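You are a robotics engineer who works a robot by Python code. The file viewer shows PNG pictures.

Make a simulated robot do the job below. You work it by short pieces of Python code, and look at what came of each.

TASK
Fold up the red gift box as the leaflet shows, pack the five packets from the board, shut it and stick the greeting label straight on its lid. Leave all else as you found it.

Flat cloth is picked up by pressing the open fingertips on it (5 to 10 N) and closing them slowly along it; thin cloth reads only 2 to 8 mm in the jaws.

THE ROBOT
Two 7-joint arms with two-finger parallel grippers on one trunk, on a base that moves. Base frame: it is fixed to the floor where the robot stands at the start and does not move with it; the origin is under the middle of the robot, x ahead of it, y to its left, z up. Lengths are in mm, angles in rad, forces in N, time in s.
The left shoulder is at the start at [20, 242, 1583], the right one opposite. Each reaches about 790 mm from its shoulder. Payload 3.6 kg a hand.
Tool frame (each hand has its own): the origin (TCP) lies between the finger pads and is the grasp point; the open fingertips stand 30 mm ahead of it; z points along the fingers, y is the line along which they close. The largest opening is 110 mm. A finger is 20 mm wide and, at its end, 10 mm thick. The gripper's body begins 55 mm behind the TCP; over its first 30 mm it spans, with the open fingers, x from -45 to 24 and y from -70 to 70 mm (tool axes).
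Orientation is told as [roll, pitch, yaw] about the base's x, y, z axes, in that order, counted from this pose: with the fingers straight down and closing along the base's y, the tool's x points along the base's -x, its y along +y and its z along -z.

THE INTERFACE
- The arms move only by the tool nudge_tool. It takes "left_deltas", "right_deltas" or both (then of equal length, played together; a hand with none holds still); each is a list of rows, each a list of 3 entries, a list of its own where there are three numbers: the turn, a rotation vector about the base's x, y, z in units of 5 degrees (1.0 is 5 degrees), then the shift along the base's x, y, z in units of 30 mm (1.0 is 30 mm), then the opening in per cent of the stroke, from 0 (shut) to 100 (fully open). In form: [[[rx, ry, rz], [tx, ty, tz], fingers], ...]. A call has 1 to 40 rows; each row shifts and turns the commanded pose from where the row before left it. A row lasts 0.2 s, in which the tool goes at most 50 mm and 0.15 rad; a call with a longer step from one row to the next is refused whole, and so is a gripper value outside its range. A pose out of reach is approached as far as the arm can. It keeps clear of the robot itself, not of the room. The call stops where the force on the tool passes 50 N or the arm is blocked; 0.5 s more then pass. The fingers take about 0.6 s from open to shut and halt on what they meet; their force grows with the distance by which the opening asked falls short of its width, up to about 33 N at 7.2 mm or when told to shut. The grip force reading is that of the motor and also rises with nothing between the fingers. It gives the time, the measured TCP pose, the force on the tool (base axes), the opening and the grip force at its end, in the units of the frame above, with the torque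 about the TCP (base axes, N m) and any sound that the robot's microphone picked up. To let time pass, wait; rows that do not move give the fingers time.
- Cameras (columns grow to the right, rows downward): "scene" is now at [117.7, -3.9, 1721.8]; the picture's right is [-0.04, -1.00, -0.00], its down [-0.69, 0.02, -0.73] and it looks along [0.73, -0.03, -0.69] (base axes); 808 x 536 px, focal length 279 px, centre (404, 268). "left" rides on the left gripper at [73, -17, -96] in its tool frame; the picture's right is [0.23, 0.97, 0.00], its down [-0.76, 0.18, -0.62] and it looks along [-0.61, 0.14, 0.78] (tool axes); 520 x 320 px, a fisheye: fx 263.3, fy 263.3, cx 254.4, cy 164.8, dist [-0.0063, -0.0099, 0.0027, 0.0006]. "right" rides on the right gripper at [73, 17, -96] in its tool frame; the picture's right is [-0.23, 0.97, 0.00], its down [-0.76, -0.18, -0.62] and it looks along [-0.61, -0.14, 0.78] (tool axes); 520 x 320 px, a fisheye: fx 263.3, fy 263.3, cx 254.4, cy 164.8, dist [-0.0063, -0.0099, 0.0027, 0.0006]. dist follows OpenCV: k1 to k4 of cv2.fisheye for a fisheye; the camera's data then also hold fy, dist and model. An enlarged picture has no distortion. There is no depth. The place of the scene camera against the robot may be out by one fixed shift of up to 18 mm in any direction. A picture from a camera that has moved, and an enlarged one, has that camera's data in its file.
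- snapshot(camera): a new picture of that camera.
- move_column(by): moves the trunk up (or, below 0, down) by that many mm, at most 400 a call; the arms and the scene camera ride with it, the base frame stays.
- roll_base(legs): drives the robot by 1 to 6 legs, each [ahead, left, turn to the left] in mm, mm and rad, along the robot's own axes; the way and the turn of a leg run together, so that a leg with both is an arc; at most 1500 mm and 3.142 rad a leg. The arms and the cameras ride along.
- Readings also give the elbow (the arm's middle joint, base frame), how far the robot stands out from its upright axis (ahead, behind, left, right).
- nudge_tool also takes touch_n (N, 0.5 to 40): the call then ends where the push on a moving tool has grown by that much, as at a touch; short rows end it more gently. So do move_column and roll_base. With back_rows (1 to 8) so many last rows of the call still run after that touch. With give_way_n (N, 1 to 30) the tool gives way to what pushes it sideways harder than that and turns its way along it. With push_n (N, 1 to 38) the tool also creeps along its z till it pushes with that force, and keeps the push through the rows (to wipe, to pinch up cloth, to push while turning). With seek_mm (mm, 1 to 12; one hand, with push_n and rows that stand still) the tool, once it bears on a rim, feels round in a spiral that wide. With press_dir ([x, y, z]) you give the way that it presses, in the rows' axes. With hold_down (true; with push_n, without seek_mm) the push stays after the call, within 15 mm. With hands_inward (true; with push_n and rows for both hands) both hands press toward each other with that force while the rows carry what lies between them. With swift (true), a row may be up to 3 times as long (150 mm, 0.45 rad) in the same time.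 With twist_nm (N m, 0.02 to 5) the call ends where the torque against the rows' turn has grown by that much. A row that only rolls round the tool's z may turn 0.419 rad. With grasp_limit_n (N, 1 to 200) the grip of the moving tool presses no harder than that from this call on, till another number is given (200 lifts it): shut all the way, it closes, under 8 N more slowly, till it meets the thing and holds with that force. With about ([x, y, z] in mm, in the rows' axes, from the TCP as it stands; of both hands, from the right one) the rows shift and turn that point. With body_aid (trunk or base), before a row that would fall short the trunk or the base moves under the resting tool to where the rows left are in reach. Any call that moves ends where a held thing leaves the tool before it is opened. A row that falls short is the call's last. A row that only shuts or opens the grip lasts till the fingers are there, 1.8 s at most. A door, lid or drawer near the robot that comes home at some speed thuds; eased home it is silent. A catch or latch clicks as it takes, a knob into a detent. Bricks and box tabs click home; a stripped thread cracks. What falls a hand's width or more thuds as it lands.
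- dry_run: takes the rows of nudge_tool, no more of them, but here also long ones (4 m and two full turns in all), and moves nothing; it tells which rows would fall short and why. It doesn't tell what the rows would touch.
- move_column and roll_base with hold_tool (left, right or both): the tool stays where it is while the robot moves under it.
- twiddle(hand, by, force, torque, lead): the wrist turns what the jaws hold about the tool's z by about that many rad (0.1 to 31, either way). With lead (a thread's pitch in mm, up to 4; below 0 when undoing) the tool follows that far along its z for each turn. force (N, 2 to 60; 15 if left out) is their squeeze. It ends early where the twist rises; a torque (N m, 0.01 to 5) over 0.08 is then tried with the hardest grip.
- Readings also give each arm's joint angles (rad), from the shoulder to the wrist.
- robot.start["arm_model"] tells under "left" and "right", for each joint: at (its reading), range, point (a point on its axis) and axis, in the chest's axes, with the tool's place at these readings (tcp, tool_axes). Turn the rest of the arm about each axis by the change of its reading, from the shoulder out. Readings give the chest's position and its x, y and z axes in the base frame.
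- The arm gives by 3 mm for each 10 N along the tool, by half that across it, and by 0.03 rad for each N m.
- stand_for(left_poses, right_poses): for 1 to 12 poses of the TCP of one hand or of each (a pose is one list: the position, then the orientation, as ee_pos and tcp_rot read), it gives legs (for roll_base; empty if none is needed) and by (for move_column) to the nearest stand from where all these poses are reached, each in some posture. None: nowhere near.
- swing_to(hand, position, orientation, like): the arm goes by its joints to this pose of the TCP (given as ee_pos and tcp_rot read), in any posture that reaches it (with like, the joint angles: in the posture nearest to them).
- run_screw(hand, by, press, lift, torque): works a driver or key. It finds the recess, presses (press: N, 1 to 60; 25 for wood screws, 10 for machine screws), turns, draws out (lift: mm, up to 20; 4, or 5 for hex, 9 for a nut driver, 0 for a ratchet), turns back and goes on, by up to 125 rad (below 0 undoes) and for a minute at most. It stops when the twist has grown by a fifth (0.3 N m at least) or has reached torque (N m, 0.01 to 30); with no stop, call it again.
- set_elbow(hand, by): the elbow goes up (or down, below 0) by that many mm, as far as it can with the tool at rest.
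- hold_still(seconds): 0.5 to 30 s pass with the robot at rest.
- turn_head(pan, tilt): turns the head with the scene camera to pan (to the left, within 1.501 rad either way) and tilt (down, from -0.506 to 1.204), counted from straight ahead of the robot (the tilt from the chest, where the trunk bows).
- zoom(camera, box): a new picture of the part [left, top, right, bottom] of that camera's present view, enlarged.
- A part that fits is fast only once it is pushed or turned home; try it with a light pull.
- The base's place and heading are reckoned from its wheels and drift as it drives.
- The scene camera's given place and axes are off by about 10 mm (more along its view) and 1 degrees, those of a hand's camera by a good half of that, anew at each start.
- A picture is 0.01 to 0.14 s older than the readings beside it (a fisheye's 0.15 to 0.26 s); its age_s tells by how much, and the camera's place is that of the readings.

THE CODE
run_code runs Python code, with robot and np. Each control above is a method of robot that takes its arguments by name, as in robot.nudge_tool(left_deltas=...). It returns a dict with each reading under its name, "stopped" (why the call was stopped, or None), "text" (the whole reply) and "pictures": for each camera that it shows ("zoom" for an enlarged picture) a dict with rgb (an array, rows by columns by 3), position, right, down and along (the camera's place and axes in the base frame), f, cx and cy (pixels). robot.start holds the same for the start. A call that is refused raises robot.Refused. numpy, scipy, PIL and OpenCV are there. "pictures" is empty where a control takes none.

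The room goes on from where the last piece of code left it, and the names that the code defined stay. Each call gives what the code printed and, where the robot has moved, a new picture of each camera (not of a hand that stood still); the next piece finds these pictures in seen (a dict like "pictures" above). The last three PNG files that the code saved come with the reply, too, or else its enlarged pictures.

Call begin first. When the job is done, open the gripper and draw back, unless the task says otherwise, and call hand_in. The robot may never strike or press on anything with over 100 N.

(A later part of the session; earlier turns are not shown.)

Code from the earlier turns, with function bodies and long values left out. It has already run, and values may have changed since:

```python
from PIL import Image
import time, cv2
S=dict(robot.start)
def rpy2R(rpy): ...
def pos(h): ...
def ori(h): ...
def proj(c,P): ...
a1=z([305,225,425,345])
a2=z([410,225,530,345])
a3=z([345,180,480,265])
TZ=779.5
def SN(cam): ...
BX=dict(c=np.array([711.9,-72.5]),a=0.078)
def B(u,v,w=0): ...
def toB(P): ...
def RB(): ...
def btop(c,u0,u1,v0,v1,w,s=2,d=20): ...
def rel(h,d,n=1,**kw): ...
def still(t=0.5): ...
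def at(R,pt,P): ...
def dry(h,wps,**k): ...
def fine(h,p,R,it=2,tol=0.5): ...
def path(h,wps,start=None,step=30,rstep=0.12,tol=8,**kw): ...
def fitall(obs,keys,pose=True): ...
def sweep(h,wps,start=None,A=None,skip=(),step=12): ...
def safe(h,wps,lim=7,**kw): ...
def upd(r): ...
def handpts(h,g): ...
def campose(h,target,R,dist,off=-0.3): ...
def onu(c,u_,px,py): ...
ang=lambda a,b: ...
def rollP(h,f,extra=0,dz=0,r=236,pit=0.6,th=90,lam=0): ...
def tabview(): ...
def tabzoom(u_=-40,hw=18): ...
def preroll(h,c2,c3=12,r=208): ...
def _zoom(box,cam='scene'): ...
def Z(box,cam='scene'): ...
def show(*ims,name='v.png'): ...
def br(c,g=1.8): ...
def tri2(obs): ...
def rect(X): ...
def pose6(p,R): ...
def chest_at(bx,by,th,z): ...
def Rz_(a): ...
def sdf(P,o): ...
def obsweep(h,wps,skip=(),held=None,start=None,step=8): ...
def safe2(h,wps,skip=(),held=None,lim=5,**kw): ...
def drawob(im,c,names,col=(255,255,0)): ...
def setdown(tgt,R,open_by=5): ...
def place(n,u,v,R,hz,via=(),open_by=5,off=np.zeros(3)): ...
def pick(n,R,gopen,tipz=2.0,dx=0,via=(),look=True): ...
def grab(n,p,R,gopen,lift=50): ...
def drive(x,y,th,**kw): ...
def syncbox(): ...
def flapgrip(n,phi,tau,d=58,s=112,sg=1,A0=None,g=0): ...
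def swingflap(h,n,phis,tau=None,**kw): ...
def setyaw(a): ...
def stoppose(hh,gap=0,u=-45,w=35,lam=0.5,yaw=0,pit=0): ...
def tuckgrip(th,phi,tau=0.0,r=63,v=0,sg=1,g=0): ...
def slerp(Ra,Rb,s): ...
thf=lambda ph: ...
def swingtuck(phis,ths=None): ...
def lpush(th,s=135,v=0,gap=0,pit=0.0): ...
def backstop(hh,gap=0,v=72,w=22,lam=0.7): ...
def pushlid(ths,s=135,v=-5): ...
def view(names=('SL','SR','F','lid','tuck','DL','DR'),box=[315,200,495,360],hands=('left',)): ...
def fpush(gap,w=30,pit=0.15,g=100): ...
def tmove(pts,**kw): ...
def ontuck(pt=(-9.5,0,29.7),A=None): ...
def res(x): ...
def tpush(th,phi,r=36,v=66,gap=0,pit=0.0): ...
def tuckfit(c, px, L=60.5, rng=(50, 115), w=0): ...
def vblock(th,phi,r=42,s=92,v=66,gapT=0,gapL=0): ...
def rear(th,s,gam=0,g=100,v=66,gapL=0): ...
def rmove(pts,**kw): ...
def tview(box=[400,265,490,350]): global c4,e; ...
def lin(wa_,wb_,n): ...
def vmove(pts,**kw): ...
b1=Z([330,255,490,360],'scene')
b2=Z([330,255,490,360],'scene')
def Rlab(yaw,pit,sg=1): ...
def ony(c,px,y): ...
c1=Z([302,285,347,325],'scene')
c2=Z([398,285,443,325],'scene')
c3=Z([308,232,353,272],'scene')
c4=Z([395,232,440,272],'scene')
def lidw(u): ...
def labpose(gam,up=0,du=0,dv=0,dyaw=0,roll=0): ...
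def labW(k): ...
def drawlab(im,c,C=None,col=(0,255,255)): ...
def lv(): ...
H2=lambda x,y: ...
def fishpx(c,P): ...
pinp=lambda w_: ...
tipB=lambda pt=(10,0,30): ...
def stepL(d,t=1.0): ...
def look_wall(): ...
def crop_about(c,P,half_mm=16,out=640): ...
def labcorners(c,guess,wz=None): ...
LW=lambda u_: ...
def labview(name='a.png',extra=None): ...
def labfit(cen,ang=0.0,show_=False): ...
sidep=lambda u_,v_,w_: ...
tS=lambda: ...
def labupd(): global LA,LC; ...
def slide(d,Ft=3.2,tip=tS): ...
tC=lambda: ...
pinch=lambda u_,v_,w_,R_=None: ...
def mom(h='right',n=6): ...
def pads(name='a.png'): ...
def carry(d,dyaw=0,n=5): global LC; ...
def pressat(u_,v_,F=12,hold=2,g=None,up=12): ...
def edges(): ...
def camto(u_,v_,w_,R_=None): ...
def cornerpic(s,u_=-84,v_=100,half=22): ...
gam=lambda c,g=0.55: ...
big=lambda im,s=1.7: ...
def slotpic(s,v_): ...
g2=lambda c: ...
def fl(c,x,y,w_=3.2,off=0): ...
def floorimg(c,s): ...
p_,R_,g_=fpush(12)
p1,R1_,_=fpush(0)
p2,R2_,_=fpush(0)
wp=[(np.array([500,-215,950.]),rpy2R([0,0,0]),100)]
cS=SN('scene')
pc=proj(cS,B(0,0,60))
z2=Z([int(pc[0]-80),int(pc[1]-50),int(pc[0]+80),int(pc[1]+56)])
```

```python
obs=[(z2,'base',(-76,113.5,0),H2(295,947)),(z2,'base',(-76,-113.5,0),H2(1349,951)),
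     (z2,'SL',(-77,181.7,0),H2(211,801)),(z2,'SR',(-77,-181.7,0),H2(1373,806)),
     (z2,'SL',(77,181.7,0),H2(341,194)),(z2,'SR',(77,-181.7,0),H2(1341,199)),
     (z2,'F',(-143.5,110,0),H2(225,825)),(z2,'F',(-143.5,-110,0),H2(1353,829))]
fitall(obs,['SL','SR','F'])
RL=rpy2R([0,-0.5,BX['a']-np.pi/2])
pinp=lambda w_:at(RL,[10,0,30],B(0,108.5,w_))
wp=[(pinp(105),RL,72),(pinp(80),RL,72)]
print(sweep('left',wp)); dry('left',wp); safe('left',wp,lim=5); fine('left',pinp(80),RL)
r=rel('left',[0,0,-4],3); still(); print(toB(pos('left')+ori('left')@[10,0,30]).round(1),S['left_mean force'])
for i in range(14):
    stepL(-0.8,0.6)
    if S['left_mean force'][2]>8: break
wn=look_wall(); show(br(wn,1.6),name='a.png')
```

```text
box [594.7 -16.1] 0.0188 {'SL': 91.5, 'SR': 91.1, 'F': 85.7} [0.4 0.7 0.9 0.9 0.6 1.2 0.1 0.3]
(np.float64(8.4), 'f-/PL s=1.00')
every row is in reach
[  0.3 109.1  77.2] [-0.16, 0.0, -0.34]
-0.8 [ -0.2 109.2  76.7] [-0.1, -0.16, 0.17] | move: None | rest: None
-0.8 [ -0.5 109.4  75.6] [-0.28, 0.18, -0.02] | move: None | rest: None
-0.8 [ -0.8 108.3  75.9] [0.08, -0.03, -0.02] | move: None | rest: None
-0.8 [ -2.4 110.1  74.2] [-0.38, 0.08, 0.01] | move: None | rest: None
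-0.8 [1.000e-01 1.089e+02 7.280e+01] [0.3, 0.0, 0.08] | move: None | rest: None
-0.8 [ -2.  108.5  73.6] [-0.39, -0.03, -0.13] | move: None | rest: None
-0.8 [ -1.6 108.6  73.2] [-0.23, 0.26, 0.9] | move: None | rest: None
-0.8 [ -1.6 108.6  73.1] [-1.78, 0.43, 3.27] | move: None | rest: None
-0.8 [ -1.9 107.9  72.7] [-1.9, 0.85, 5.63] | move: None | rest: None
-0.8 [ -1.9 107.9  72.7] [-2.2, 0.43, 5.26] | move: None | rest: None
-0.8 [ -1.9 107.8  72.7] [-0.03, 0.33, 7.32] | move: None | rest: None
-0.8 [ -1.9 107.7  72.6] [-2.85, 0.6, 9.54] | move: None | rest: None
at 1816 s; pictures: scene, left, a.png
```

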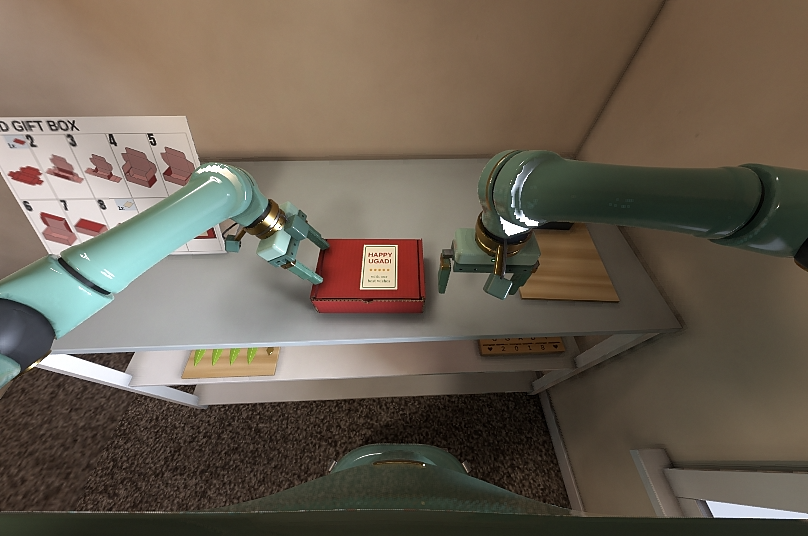

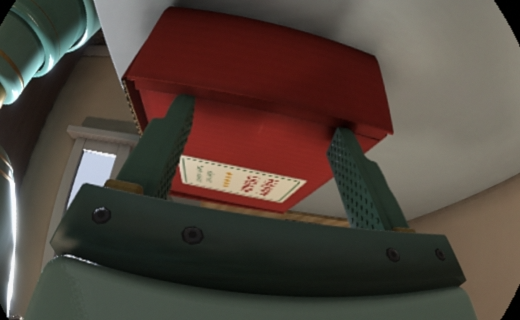

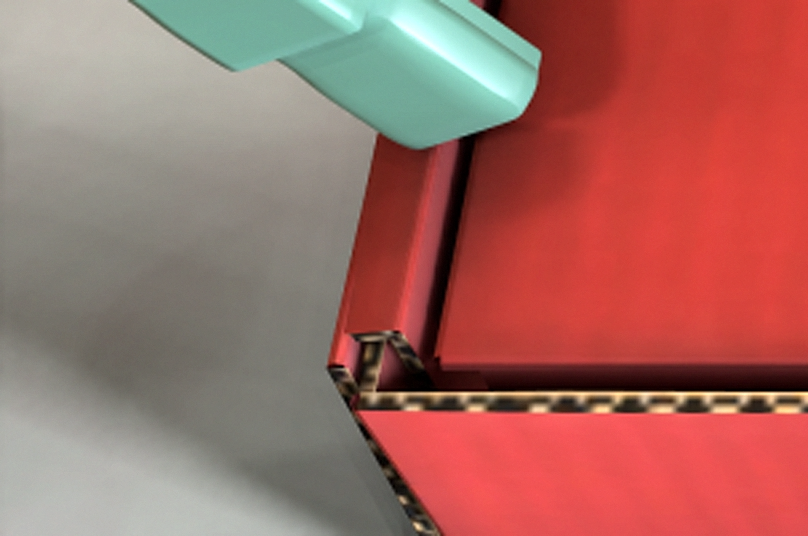

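```python
for i in range(5): 
    r=rel('left',[0,0,1.2],1)
rel('left',[0,0,25],3)
wp=[(np.array([520,235,940.]),ori('left'),100)]
safe('left',wp)
old=[a1,a2,a3,b1,b2,c1,c2,c3,c4]
th=[cv2.resize(br(c,1.3),(606,402)) for c in old]
Image.fromarray(np.vstack([np.hstack(th[i:i+3]) for i in (0,3,6)])).save('a.png')
import glob,os
fs=sorted(glob.glob('*.png')); print(len(fs),fs[:10],os.getcwd())
```

```text
6 ['a.png', 'b.png', 'l1.png', 'l2.png', 'v.png', 'w.png'] /workdir/runs/start0
at 1821 s; pictures: scene, left, a.png
```

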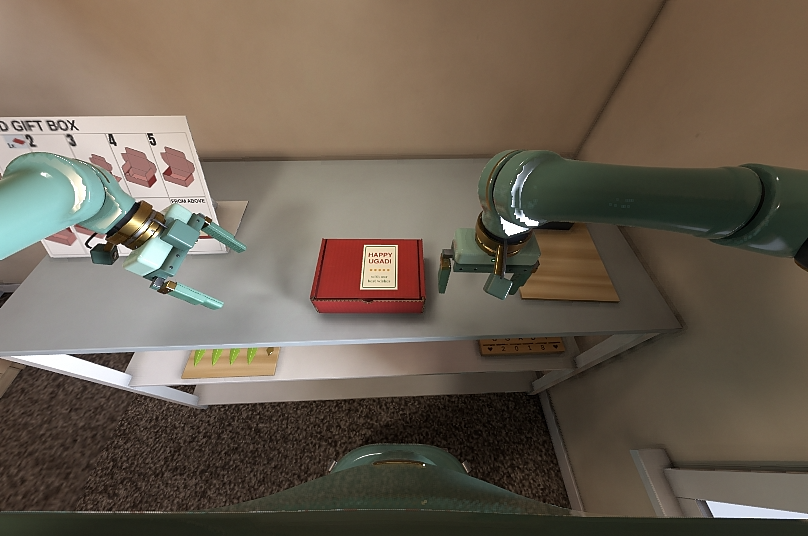

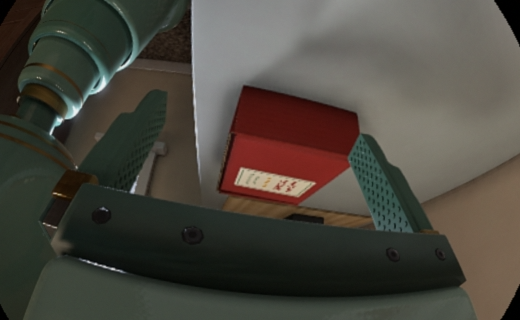

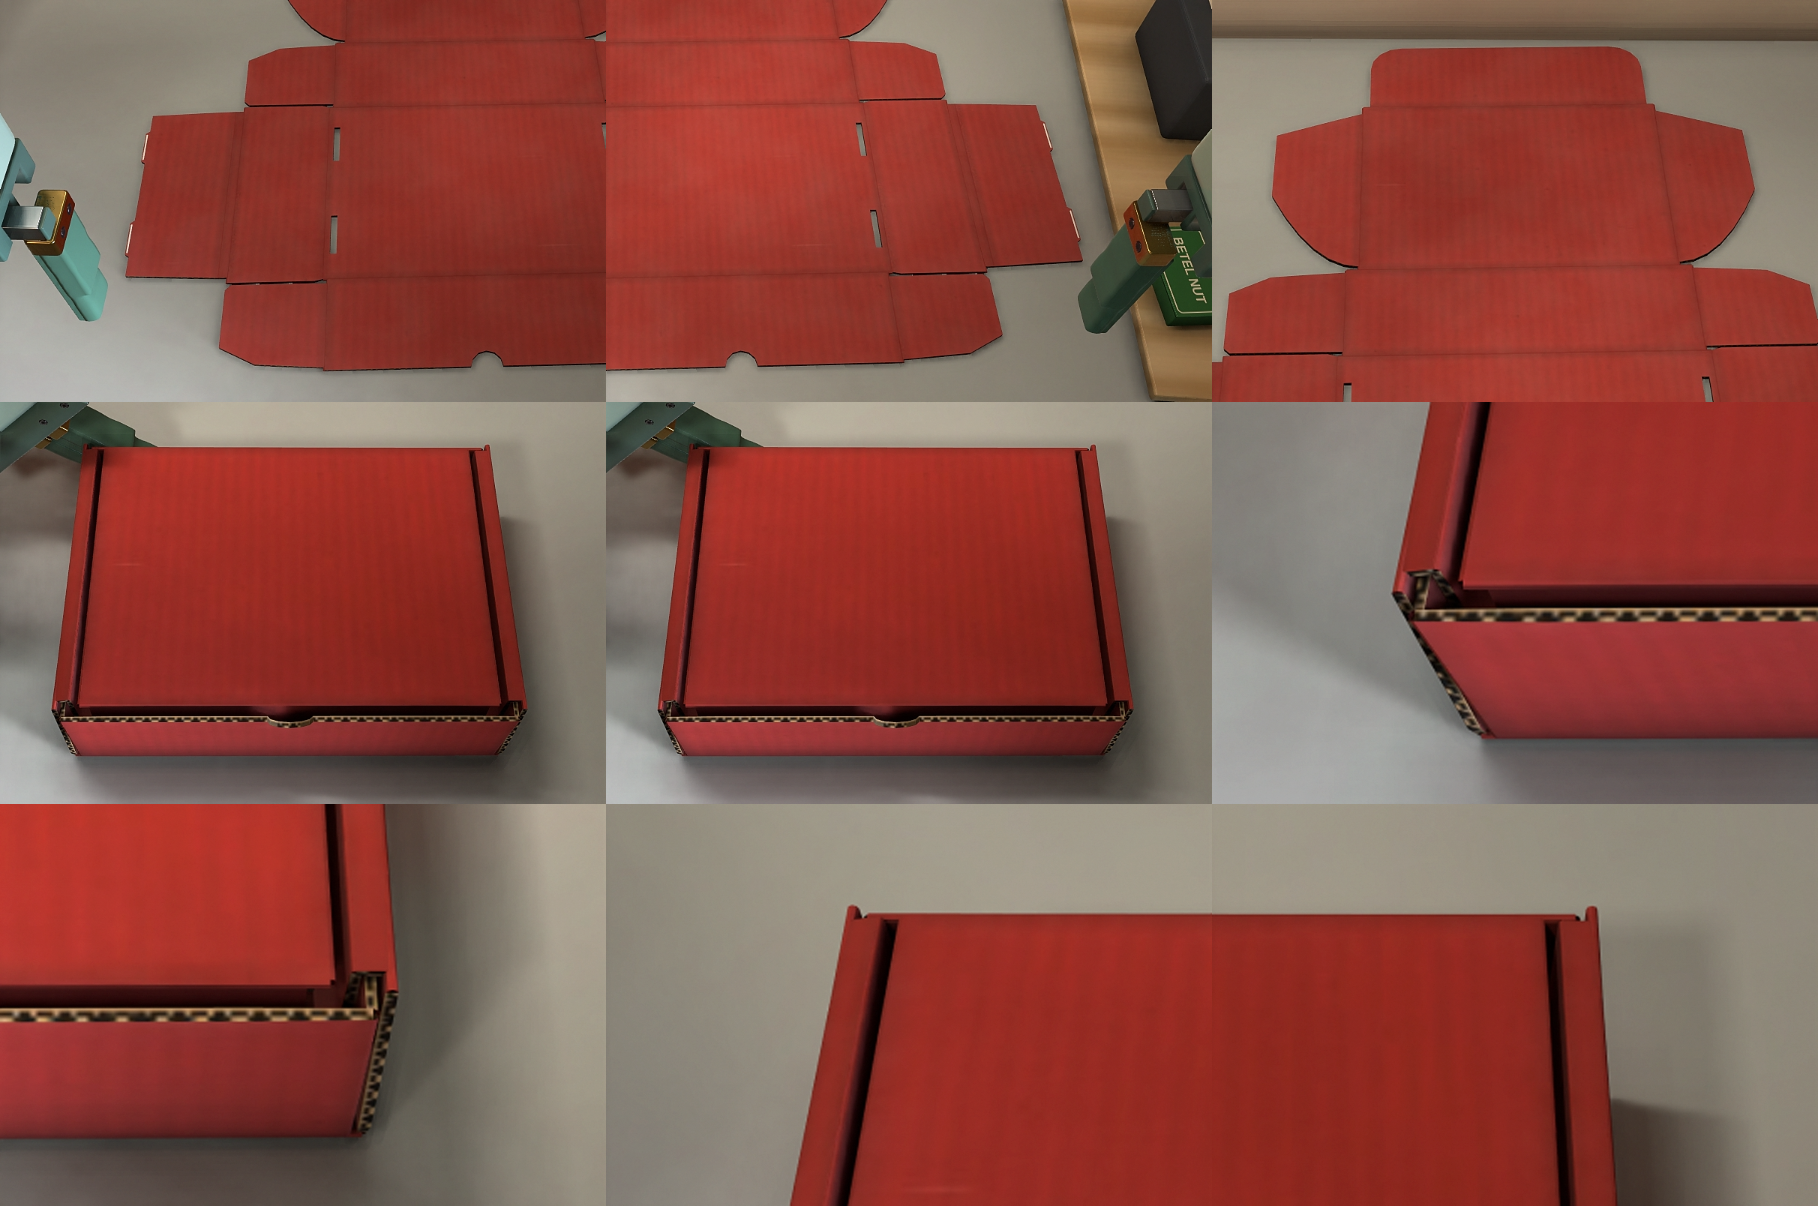

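```python
cS=SN('scene'); pt=proj(cS,B(-70,100,50)); n1=Z([int(pt[0]-24),int(pt[1]-16),int(pt[0]+24),int(pt[1]+16)])
pt=proj(cS,B(-70,-100,50)); n2=Z([int(pt[0]-24),int(pt[1]-16),int(pt[0]+24),int(pt[1]+16)])
oldB=lambda u_,v_,w_: np.array([581.9+u_*np.cos(0.025)-v_*np.sin(0.025),-25.1+u_*np.sin(0.025)+v_*np.cos(0.025),TZ+w_])
ims=[crop_about(c1,oldB(-74,108,68),out=470)[0],crop_about(n1,B(-74,108,68),out=470)[0],crop_about(c2,oldB(-74,-108,68),out=470)[0],crop_about(n2,B(-74,-108,68),out=470)[0]]
show(*ims,name='a.png')
def shade(c,Bf,s):
    f=lambda v_,w_: np.mean([c['rgb'][int(round(proj(c,Bf(u_,v_,w_))[1])),int(round(proj(c,Bf(u_,v_,w_))[0])),0] for u_ in np.linspace(-66,-50,30)])
    return round(f(s*109.3,71.6)/f(s*94,69.5),3)
print(shade(c1,oldB,1),shade(n1,B,1),shade(c2,oldB,-1),shade(n2,B,-1))
```

```text
0.858 0.924 0.939 0.928
at 1821 s; pictures: a.png
```

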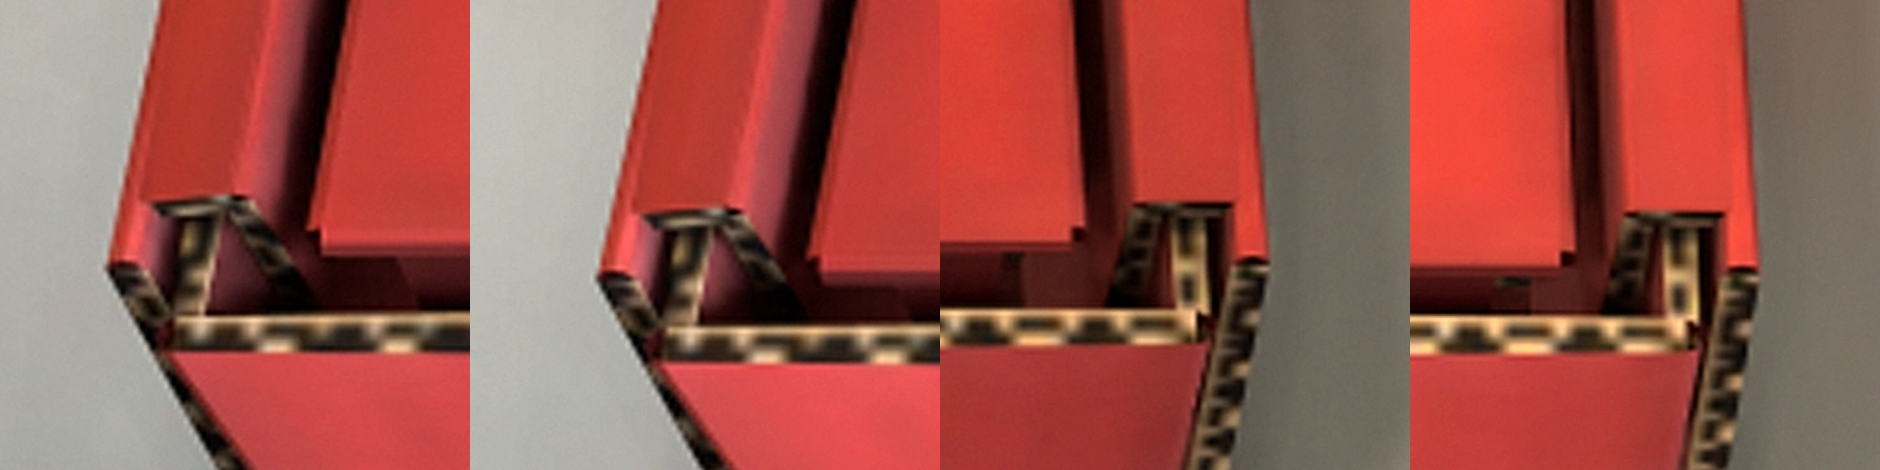

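```python
wl=[(np.array([450,240,1030.]),ori('left'),100)]; wr=[(np.array([455,-250,1030.]),ori('right'),100)]
dry('left',wl); dry('right',wr)
safe('left',wl); safe('right',wr); print(S['right_elbow'],S['left_elbow'])
r=still(8)
cS=SN('scene'); pc=proj(cS,B(0,0,60))
z3=Z([int(pc[0]-80),int(pc[1]-50),int(pc[0]+80),int(pc[1]+56)])
LC=np.array([0,-20.]); LA=0; c_,o_=labfit(LC,LA); print({k:tuple(map(float,v)) for k,v in o_.items()})
print(S['left_opening'],S['right_opening'],S['left_mean force'],S['right_mean force'])
cR=SN('right')
show(br(z3,1.3),btop(z3,-100,100,-135,135,70.5,s=2.6,d=0),name='a.png')
```

```text
every row is in reach
every row is in reach
[400.7, -535.3, 1222.8] [189.0, 463.7, 1210.2]
{'near': (-57.22, 0.08, 23.0), 'right': (-58.6, 0.01, 23.0), 'far': (56.9, -0.03, 23.0), 'left': (17.03, 0.06, 23.0)}
109.9 110.0 [0.06, -0.09, 0.05] [0.05, -0.04, 0.09]
at 1831 s; pictures: scene, right, left, a.png
```

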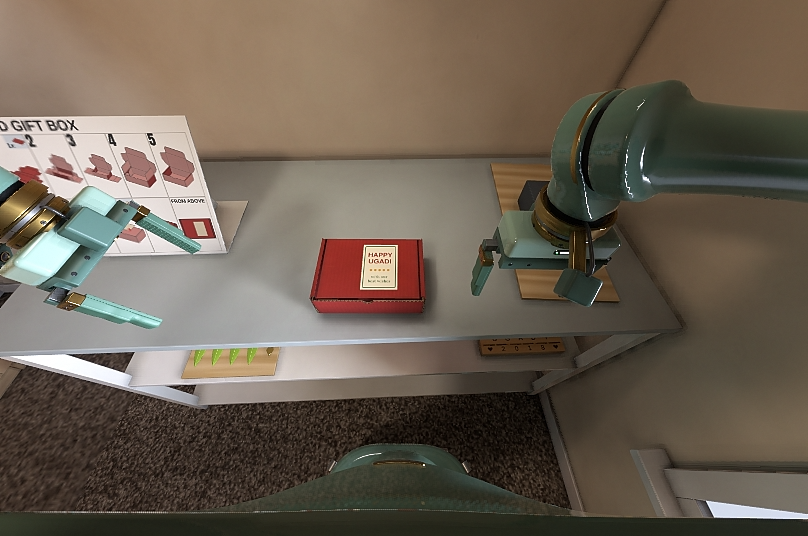

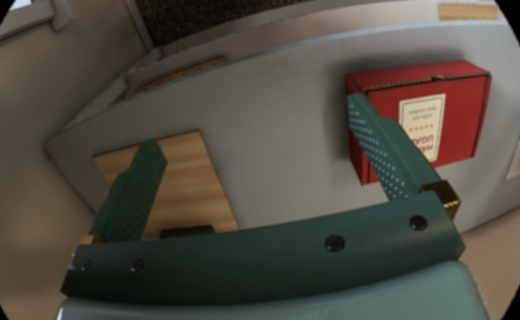

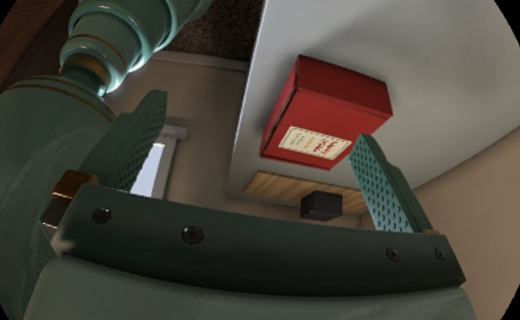

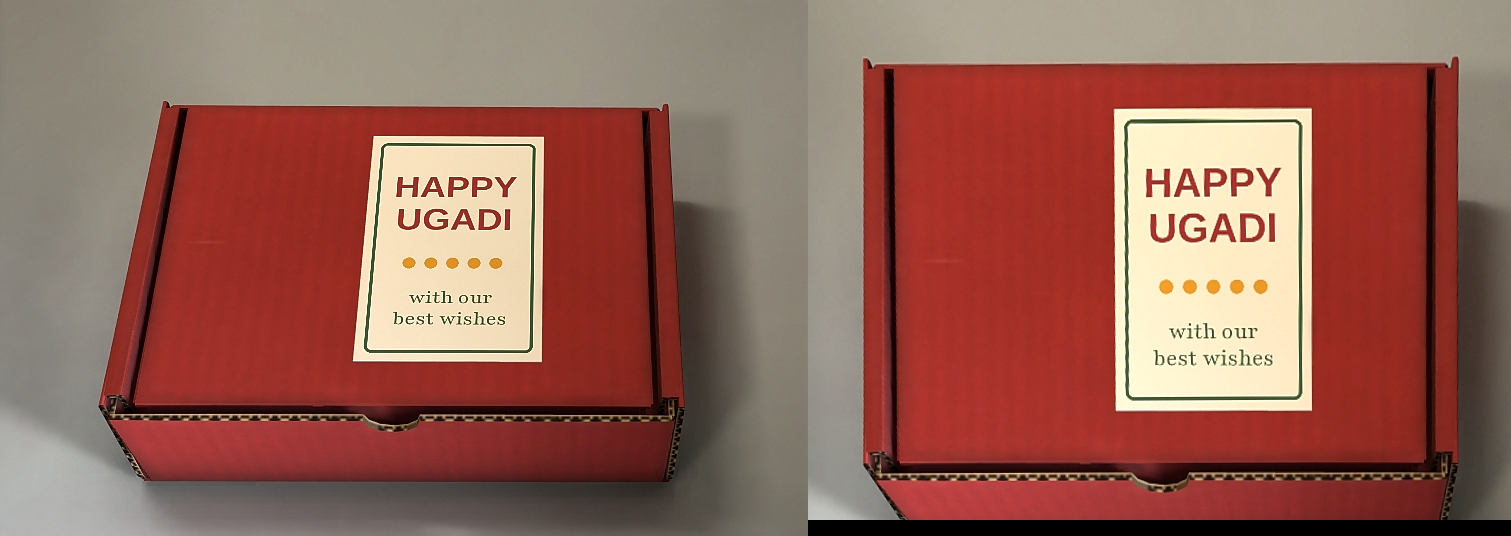

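Request:
hand_in()

```text
Handed in.
```

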